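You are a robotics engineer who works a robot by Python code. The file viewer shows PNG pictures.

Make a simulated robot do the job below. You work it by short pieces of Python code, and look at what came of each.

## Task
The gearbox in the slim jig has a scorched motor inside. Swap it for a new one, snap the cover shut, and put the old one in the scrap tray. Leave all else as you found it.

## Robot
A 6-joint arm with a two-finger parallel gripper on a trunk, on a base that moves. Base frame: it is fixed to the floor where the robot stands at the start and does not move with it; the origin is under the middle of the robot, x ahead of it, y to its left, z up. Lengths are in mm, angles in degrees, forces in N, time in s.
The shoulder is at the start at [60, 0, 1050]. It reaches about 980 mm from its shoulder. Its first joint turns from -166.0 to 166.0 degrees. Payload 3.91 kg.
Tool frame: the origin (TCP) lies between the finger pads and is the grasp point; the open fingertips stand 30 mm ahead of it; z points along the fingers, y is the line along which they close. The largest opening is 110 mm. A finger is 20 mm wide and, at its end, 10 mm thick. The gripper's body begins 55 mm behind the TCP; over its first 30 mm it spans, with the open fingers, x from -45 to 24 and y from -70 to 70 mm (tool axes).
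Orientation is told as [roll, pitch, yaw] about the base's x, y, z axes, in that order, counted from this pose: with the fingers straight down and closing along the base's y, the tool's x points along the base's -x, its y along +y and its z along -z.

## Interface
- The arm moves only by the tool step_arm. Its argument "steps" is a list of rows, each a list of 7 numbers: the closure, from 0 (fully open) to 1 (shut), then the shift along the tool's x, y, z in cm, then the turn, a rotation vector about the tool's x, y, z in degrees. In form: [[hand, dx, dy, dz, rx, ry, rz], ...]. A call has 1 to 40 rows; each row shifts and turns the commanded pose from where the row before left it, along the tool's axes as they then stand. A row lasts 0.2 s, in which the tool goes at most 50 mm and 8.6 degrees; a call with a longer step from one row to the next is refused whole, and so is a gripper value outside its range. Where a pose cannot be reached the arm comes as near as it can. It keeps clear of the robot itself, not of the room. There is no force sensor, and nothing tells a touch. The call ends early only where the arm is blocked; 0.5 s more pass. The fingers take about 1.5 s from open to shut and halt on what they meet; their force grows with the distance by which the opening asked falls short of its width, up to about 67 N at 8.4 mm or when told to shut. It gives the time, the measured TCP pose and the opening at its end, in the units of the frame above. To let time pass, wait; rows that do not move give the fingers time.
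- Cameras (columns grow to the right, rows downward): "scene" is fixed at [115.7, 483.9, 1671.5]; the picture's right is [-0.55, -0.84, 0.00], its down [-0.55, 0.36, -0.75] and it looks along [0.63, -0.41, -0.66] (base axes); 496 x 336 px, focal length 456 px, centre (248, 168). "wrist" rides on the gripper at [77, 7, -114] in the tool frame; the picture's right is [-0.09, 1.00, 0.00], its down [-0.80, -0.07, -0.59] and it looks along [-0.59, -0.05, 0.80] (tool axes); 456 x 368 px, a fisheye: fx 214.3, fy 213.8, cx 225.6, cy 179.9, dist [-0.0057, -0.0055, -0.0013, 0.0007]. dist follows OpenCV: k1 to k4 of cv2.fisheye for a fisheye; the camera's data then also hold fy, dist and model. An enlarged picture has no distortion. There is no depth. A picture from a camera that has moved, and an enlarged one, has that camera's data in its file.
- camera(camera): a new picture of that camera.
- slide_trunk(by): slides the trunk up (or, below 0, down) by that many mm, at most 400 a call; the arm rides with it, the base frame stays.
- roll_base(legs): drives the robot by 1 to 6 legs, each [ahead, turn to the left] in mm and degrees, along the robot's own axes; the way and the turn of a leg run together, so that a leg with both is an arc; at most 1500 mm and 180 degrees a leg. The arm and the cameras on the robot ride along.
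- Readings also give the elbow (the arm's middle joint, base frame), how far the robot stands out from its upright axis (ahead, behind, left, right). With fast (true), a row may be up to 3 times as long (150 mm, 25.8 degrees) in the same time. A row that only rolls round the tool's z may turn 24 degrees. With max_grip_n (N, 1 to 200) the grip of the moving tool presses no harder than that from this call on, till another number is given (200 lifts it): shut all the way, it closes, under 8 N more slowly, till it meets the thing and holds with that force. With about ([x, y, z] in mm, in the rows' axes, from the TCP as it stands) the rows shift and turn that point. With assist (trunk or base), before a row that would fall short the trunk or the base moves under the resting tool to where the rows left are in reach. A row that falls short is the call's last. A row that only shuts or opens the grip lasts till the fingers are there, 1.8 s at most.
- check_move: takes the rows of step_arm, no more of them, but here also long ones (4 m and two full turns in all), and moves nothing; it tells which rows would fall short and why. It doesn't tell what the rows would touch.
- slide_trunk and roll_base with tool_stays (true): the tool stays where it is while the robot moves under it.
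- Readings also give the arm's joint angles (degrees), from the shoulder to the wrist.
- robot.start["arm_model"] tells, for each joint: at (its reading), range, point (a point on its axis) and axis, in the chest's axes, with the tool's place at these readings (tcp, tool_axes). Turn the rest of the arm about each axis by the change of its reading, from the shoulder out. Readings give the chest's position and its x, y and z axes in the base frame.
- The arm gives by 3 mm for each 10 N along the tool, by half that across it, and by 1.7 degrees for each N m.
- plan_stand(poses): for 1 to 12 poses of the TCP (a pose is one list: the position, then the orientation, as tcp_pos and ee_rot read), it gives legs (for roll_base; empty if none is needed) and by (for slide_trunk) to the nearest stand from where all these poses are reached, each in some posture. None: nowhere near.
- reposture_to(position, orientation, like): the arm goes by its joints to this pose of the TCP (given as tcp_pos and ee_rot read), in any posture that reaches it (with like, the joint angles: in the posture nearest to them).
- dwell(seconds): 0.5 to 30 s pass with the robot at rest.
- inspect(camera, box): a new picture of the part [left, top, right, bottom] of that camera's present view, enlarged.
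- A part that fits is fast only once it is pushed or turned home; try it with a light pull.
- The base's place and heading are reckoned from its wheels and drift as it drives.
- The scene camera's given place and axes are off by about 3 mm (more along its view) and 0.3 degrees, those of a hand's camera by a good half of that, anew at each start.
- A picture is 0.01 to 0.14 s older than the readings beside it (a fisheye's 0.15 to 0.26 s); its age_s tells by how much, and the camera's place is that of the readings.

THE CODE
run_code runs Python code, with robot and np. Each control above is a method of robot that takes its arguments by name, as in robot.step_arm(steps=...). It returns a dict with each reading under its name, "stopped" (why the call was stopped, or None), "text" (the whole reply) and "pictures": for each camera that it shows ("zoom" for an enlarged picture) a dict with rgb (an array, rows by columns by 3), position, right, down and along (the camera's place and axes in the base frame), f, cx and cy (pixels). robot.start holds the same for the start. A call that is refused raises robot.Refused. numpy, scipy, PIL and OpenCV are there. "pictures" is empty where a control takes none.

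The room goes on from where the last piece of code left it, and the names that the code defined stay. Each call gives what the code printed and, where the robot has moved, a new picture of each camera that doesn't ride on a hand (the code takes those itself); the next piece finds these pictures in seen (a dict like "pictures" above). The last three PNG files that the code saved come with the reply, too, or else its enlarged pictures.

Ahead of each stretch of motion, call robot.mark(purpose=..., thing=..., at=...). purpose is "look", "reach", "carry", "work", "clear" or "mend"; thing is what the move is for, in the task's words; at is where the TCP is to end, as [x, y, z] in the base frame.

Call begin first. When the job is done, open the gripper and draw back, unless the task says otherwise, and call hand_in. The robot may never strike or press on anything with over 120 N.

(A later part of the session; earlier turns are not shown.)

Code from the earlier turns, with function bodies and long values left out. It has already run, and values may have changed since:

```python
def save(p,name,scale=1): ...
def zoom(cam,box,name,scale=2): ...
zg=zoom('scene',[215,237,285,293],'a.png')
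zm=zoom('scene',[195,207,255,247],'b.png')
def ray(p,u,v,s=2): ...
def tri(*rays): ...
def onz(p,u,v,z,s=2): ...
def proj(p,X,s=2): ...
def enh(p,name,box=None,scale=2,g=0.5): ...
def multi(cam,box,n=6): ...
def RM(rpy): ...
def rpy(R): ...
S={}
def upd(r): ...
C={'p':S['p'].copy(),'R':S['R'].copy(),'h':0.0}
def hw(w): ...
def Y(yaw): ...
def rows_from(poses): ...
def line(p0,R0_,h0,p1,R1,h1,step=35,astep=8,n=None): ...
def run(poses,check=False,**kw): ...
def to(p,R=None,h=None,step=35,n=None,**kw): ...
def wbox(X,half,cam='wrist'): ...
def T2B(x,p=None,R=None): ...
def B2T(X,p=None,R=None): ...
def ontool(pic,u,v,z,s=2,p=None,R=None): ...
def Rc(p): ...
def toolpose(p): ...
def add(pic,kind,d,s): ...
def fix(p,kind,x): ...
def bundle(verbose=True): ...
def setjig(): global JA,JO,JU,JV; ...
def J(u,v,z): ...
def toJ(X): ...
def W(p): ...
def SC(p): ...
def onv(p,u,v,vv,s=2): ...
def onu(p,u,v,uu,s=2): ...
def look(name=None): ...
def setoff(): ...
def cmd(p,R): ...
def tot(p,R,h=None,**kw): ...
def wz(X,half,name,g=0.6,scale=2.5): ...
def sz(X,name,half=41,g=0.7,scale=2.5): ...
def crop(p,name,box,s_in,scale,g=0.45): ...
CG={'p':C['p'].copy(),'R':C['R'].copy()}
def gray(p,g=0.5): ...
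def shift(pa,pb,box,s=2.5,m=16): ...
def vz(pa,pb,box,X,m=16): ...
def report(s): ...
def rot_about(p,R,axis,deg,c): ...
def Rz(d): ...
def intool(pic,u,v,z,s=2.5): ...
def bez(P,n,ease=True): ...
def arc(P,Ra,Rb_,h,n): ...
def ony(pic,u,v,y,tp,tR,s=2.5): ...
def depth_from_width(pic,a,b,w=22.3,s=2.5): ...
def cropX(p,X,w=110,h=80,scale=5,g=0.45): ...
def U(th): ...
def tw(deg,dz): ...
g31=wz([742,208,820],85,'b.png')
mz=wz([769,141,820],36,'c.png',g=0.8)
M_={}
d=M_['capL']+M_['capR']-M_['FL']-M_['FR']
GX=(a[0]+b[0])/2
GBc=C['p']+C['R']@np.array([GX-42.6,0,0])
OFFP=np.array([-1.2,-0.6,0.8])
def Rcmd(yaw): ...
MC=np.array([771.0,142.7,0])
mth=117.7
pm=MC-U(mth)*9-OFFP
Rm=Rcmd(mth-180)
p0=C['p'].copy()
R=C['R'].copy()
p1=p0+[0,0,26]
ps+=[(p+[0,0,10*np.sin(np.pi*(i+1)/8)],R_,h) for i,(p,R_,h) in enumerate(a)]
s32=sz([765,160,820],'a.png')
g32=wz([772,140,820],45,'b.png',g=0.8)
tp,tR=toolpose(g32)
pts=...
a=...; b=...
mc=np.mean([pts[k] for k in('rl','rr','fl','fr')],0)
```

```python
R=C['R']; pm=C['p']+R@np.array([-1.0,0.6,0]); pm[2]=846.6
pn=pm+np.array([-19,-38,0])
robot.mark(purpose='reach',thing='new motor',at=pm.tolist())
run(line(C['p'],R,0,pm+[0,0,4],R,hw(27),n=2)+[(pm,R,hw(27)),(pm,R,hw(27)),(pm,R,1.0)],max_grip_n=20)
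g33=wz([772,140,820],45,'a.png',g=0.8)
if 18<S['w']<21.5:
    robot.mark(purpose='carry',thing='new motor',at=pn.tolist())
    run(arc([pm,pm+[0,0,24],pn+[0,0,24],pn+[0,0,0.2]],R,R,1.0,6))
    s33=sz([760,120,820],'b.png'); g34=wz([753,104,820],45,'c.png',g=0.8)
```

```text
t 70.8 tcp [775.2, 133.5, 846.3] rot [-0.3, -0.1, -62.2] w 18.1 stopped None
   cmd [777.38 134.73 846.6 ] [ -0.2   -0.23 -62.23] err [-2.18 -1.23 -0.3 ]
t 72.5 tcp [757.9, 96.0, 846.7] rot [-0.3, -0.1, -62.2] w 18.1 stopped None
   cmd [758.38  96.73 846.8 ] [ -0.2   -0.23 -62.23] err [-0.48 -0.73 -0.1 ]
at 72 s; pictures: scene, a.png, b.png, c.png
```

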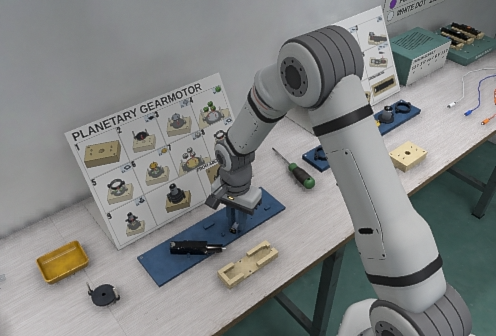

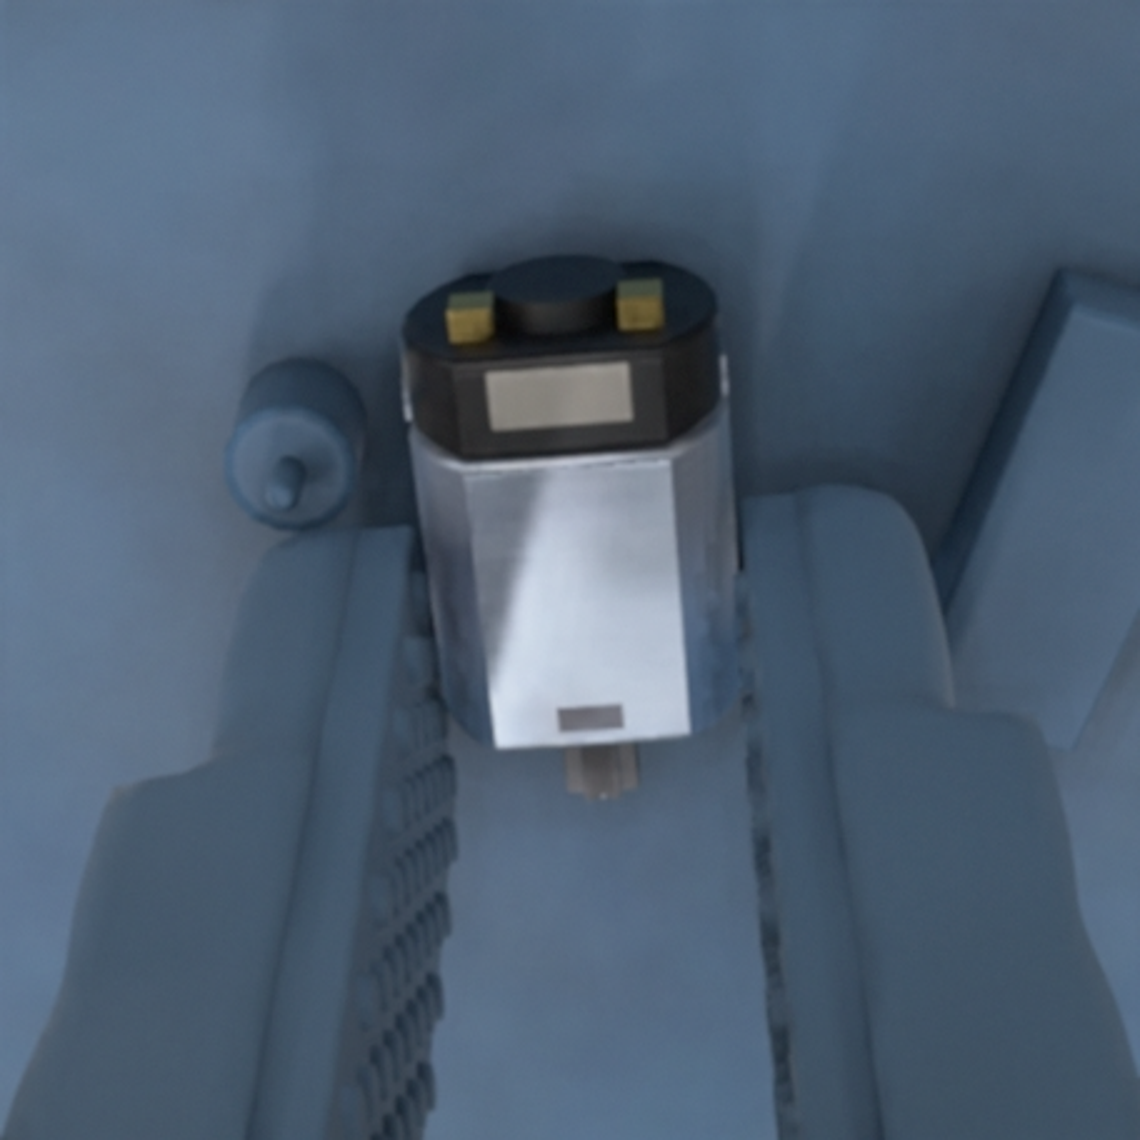

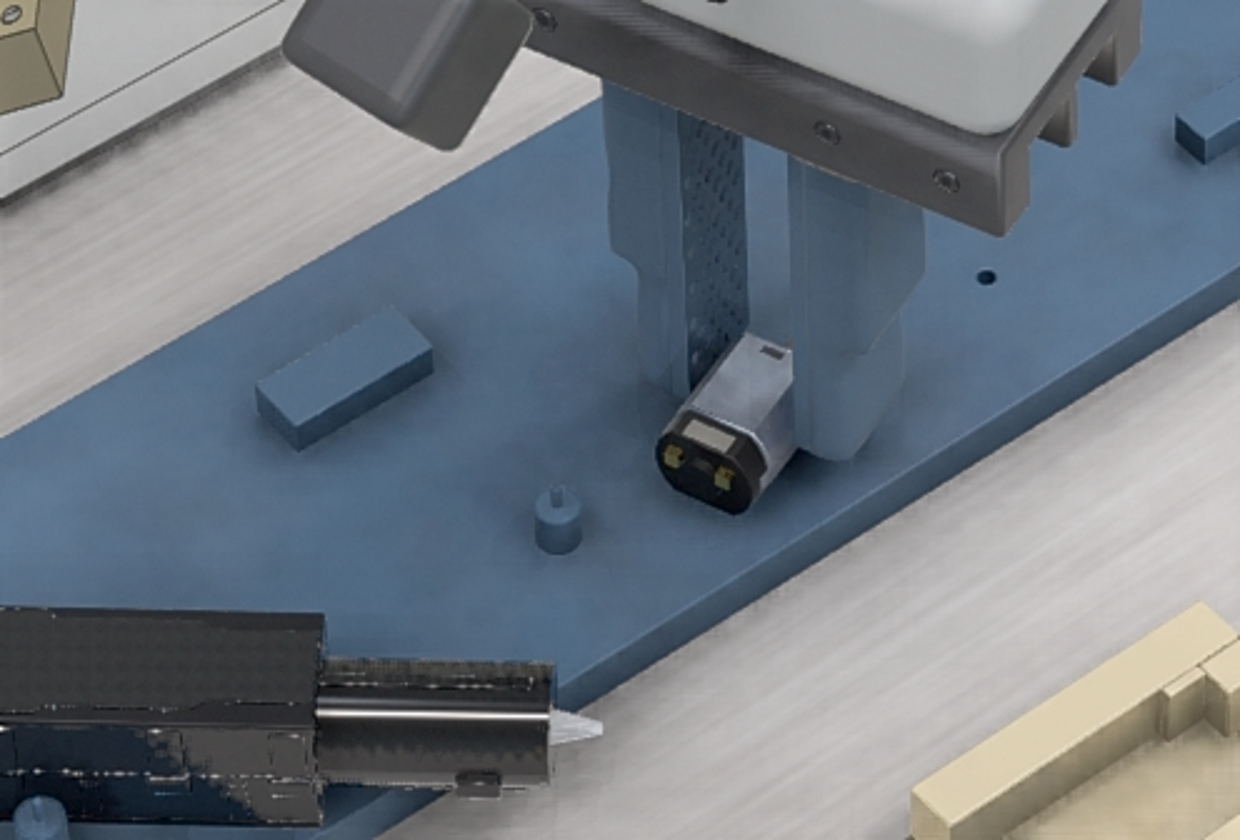

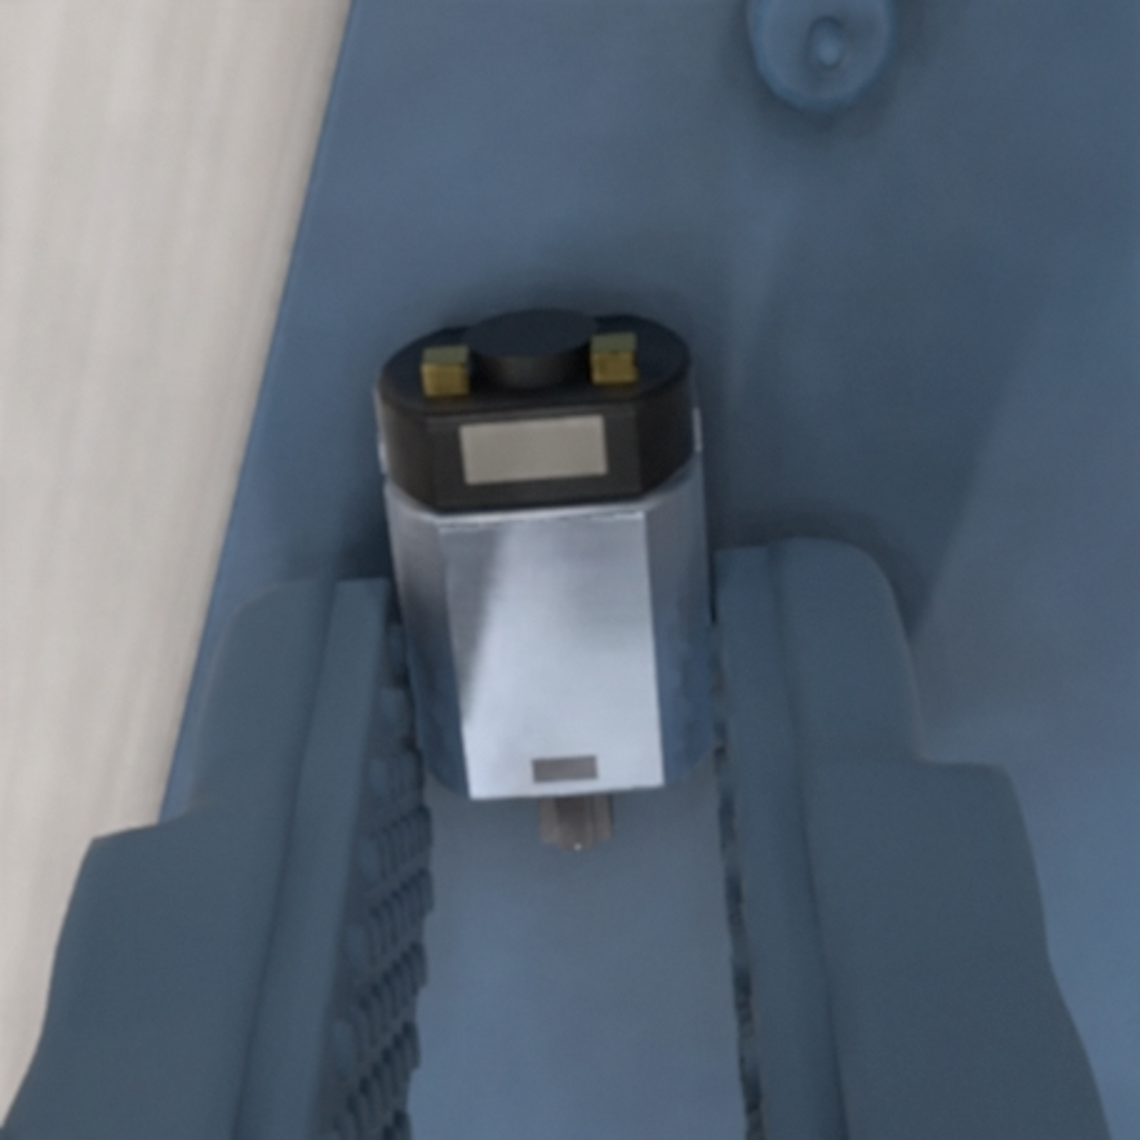

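```python
print(C)
r=robot.camera(camera='scene'); 
from PIL import Image
Image.fromarray(r['pictures']['scene']['rgb']).resize((1488,1008),Image.LANCZOS).save('s.png')
r2=robot.camera(camera='wrist'); 
Image.fromarray(r2['pictures']['wrist']['rgb']).resize((1368,1104),Image.LANCZOS).save('w.png')
print(r2['text'])
```

```text
{'p': array([758.38,  96.73, 846.8 ]), 'R': array([[-0.47,  0.88, -0.  ],
       [ 0.88,  0.47, -0.01],
       [-0.  , -0.  , -1.  ]]), 'h': 1.0}
taken
at 72 s; pictures: s.png, w.png
```

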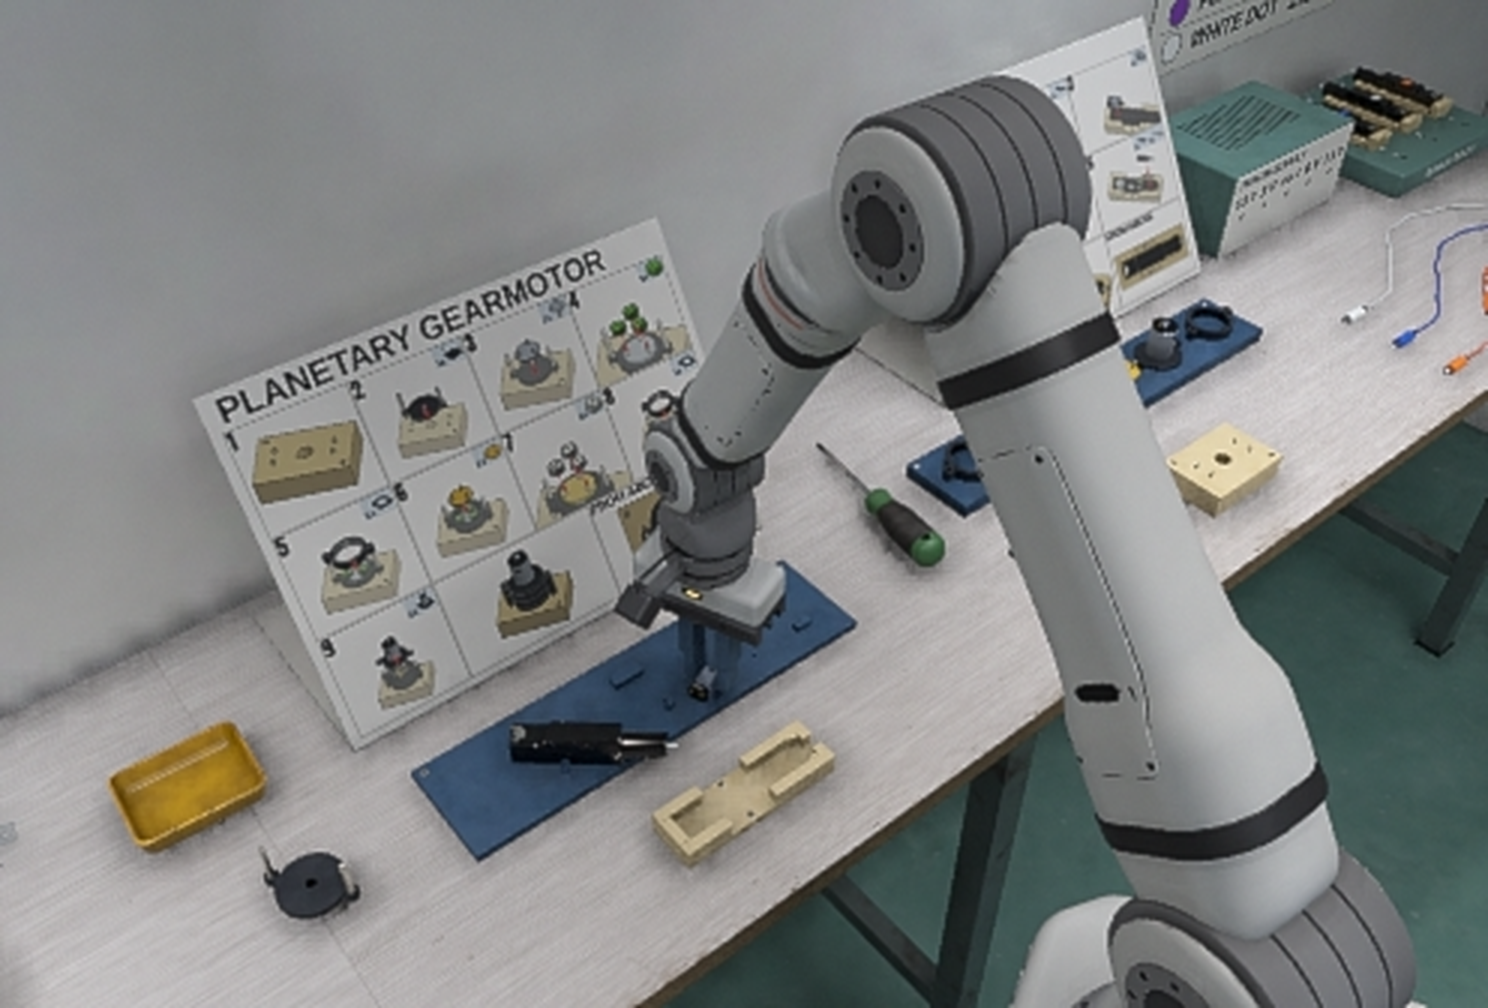

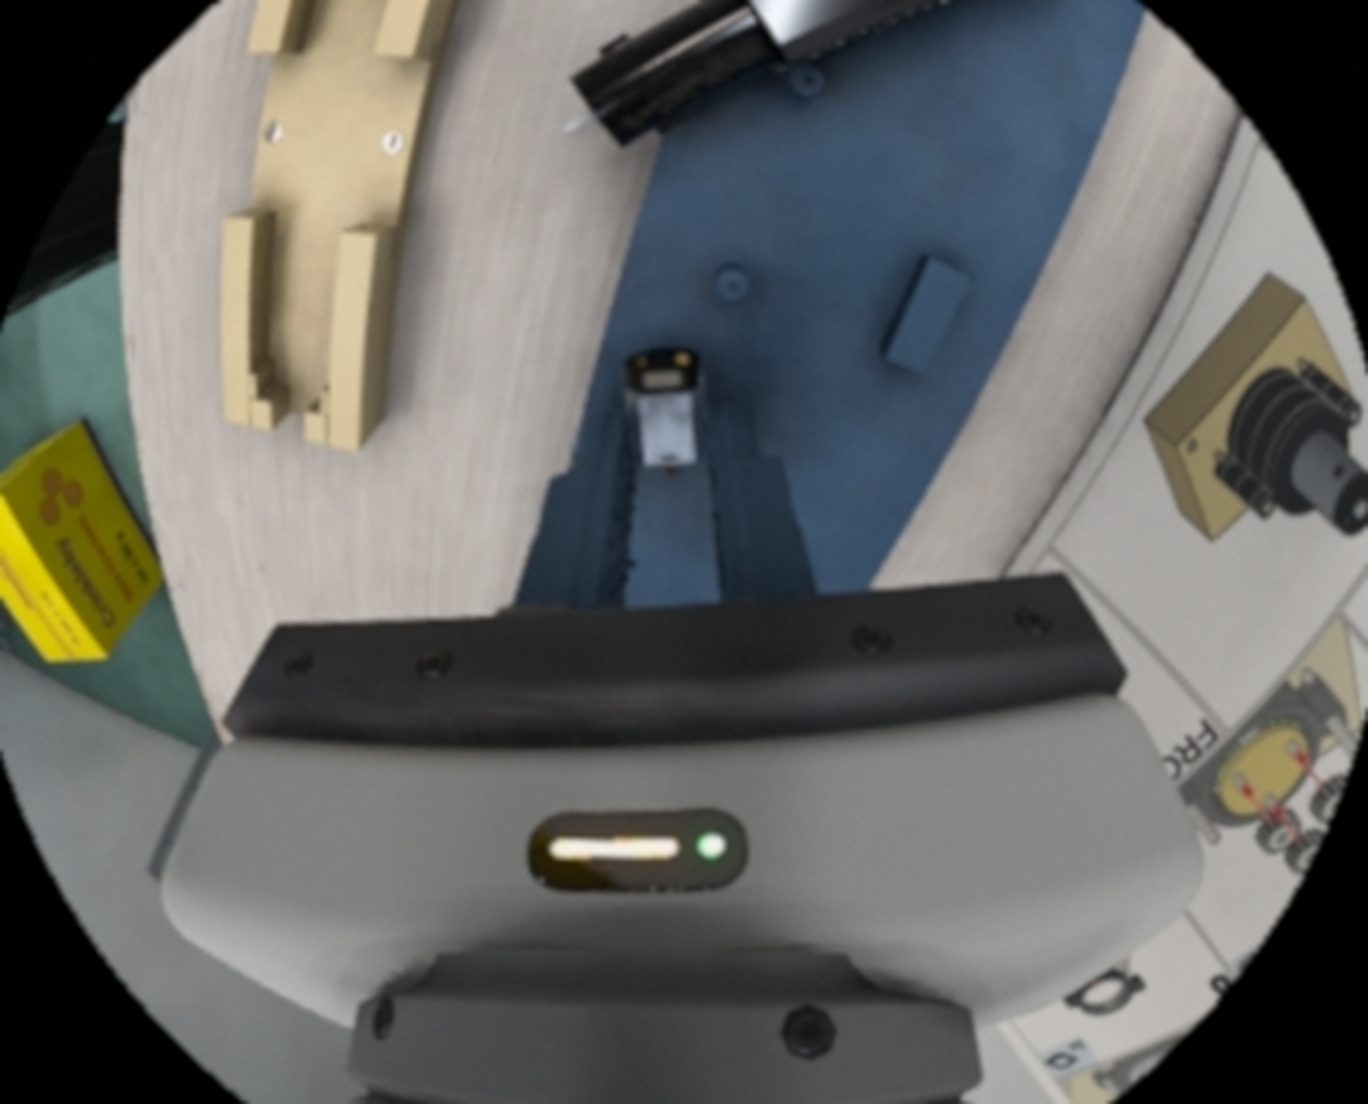

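```python
import os, glob
fs=sorted(glob.glob('*.png'),key=os.path.getmtime)
print(os.getcwd(),len(fs)); print([(f,Image.open(f).size) for f in fs])
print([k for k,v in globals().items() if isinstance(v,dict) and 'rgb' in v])
```

```text
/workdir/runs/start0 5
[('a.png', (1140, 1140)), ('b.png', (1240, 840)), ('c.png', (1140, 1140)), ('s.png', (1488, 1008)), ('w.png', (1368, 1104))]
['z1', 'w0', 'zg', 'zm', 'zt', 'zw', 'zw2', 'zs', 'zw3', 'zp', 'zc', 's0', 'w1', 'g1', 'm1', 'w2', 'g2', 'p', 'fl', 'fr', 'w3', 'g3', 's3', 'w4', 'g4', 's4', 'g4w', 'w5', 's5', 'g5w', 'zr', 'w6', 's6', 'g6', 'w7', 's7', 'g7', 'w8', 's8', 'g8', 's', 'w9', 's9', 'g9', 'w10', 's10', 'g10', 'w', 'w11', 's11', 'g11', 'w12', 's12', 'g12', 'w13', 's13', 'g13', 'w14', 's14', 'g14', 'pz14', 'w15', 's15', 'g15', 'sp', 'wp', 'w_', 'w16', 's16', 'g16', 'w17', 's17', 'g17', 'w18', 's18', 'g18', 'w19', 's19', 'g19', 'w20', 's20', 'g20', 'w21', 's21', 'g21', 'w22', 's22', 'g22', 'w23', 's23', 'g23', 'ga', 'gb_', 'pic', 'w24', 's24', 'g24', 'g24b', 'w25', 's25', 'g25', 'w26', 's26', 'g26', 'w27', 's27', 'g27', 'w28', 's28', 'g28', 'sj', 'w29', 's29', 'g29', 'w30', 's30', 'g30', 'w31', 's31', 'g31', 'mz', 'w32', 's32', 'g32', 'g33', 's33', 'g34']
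at 72 s; pictures: none, as the robot has not moved
```

```python
def sheet(names,fn,cols=3,w=620):
    ims=[]
    from PIL import ImageDraw
    for n in names:
        a=globals()[n]['rgb']; im=Image.fromarray(a); im=im.resize((w,int(w*im.size[1]/im.size[0])),Image.LANCZOS)
        ImageDraw.Draw(im).text((5,5),n,fill=(255,0,0)); ims.append(im)
    h=max(i.size[1] for i in ims); rows=(len(ims)+cols-1)//cols
    o=Image.new('RGB',(cols*w,rows*h))
    for k,i in enumerate(ims): o.paste(i,((k%cols)*w,(k//cols)*h))
    o.save(fn)
sheet(['z1','zg','zm','zt','zw','zw2','zs','zw3','zp'],'a.png')
sheet(['zc','s0','w0','w1','g1','zr'],'b.png')
```

```text
at 72 s; pictures: a.png, b.png
```

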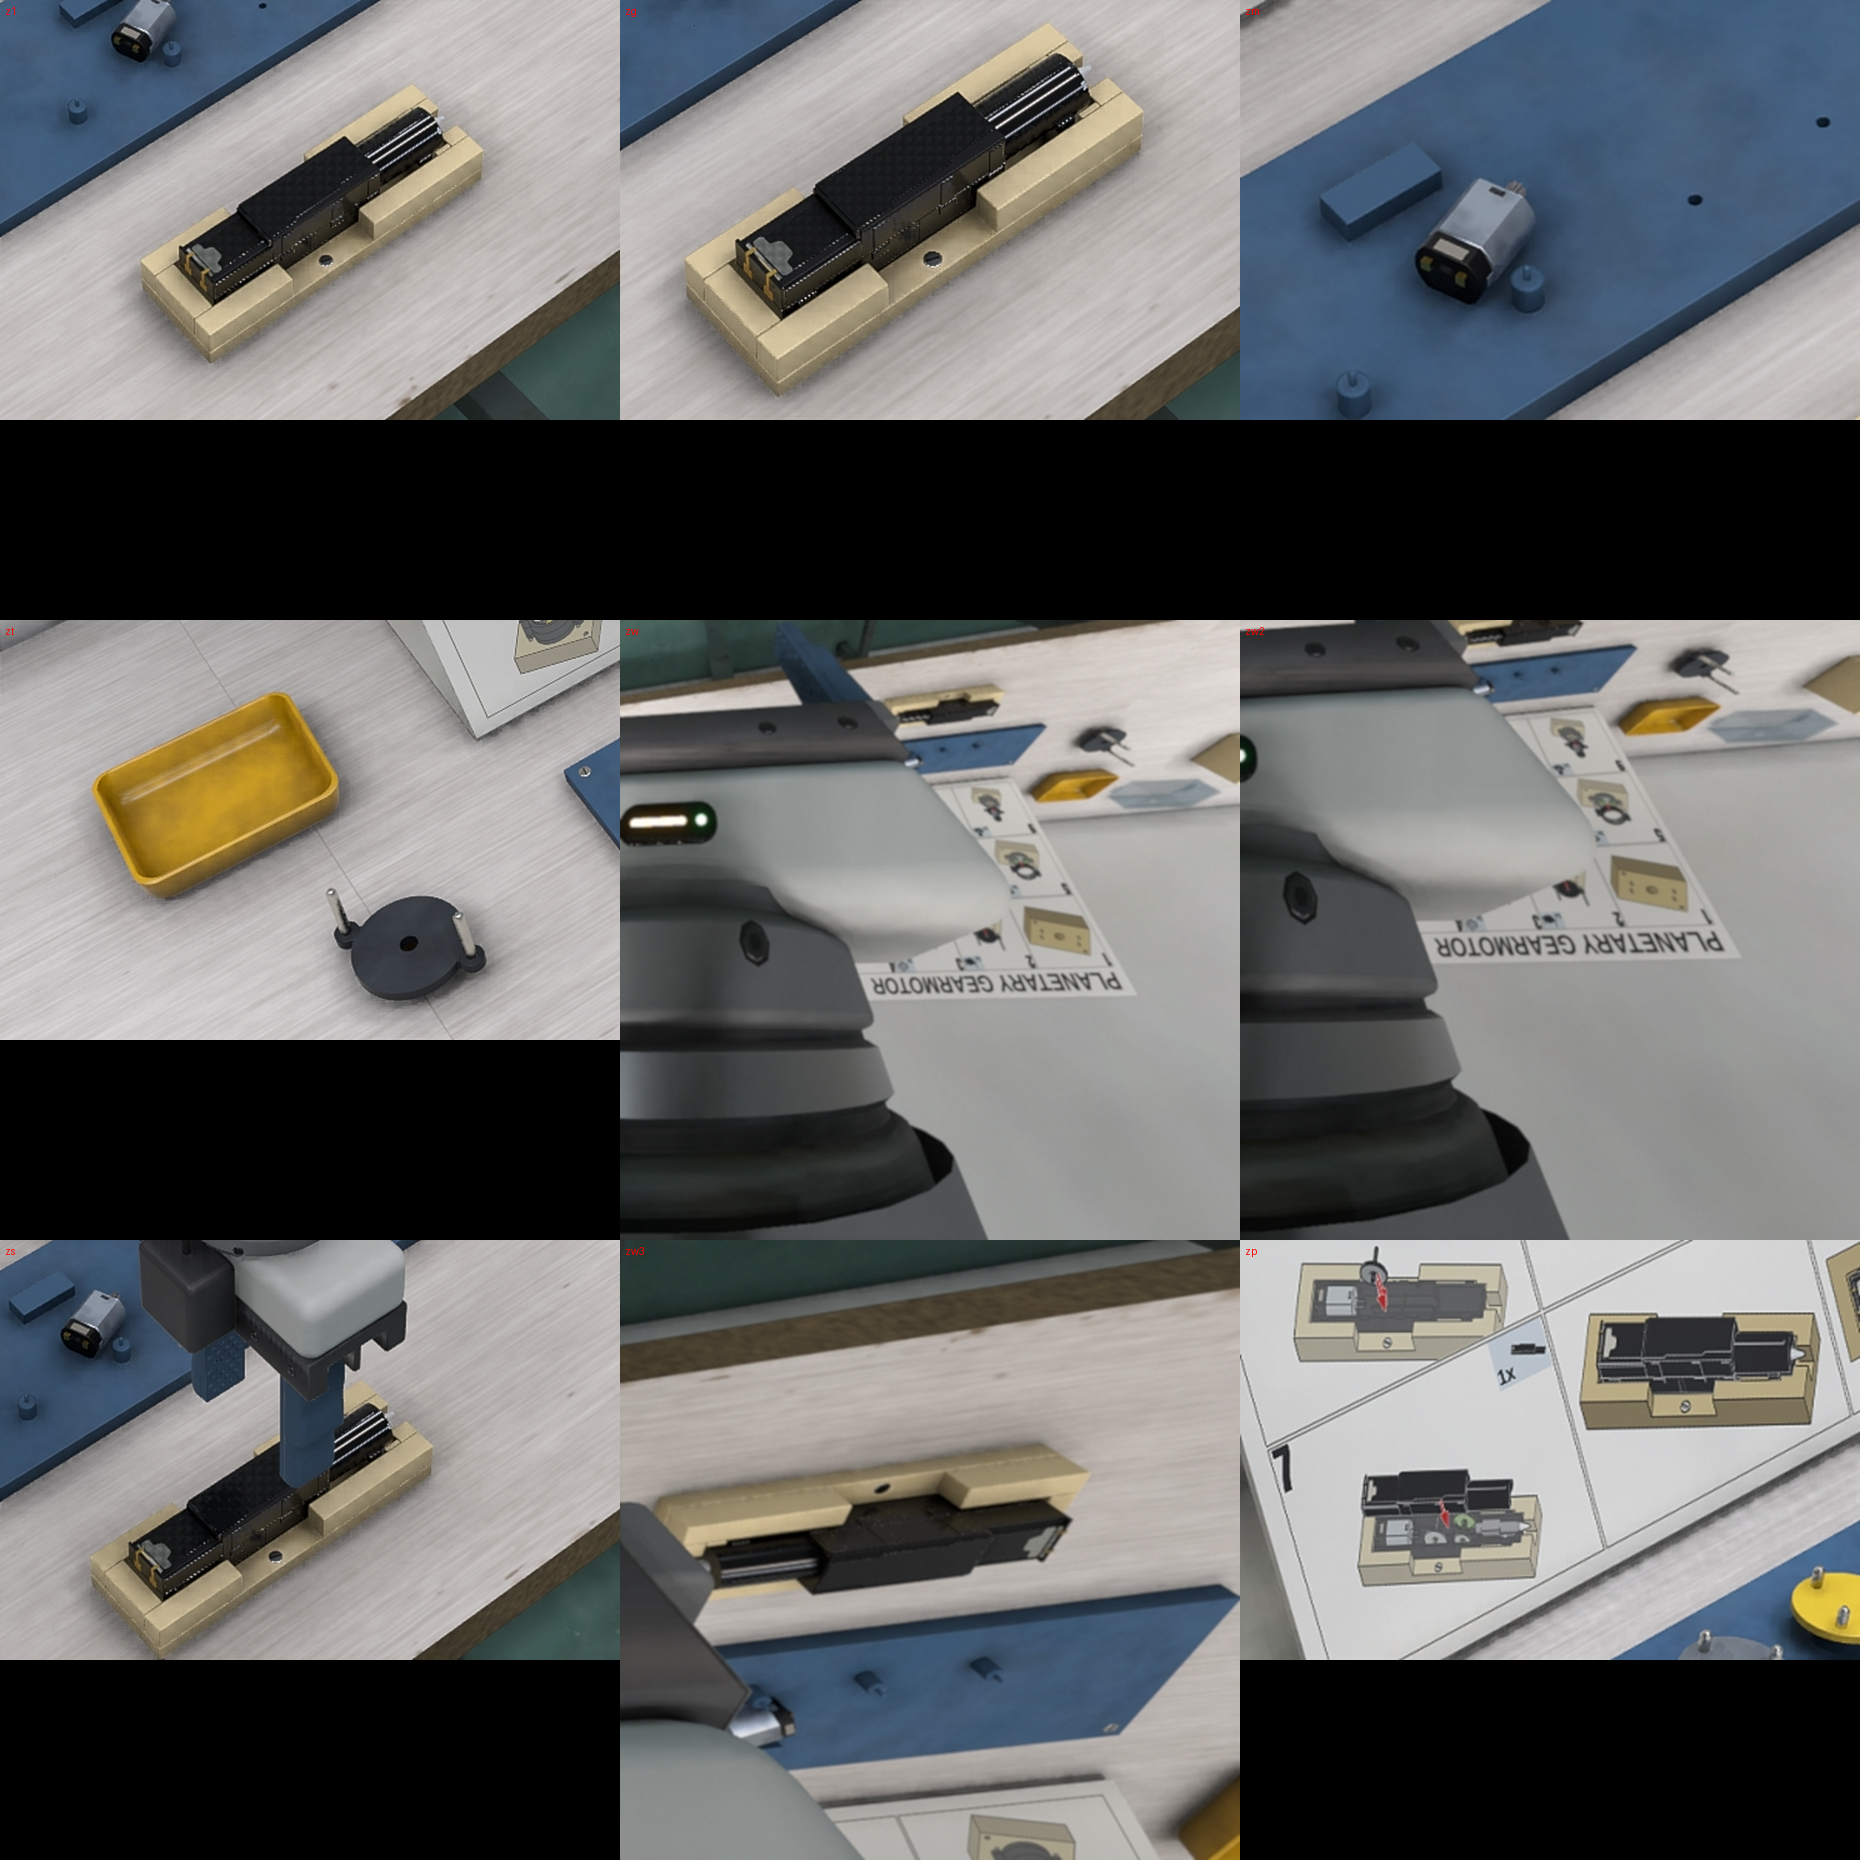

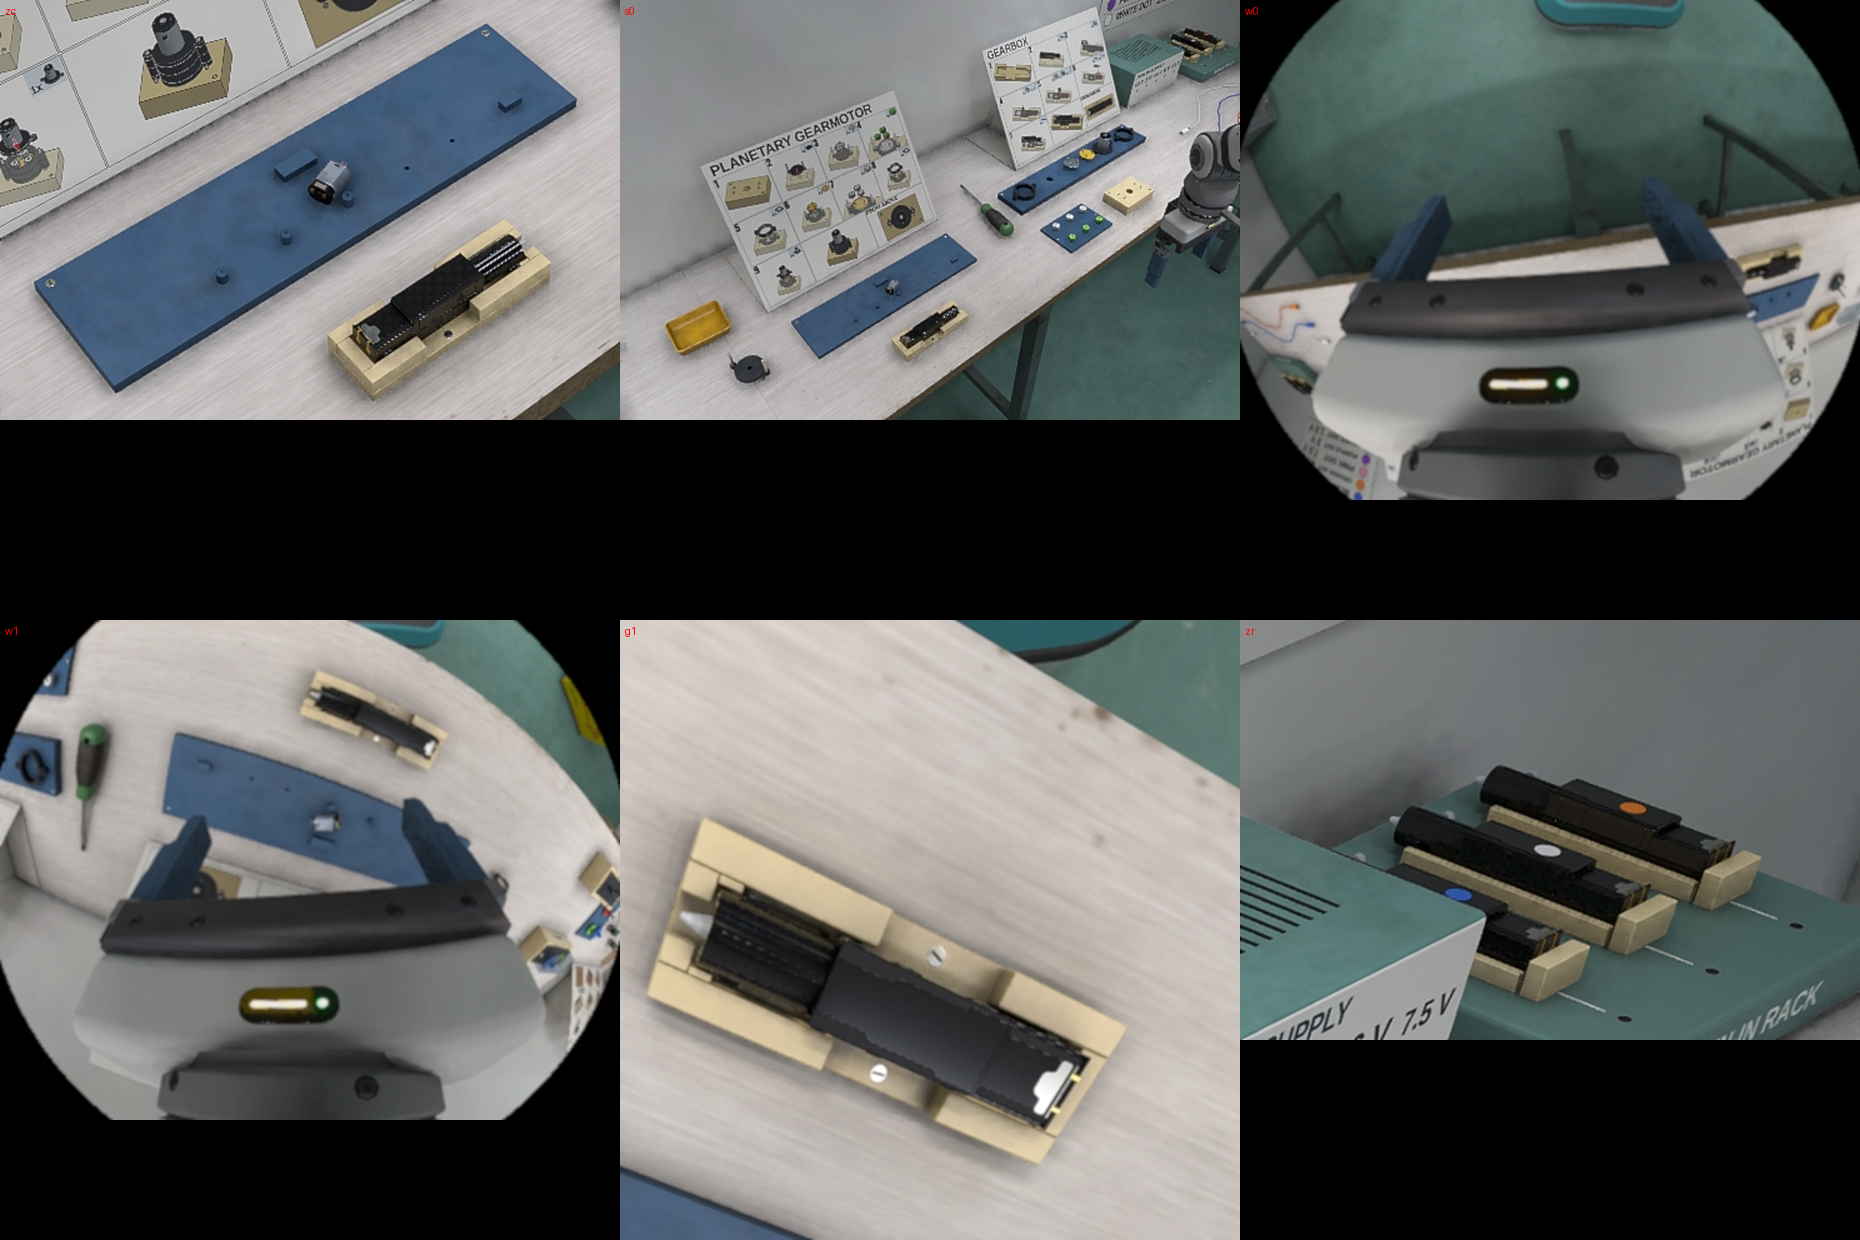

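```python
enh(zg,'a.png',None,3.5,0.45)
sheet(['s3','s4','s5','s6','s7','s8','s9','s10','s11'],'b.png')
sheet(['g2','g3','g4','g4w','g5w','g6','g7','g8','g9'],'c.png')
```

```text
at 72 s; pictures: a.png, b.png, c.png
```

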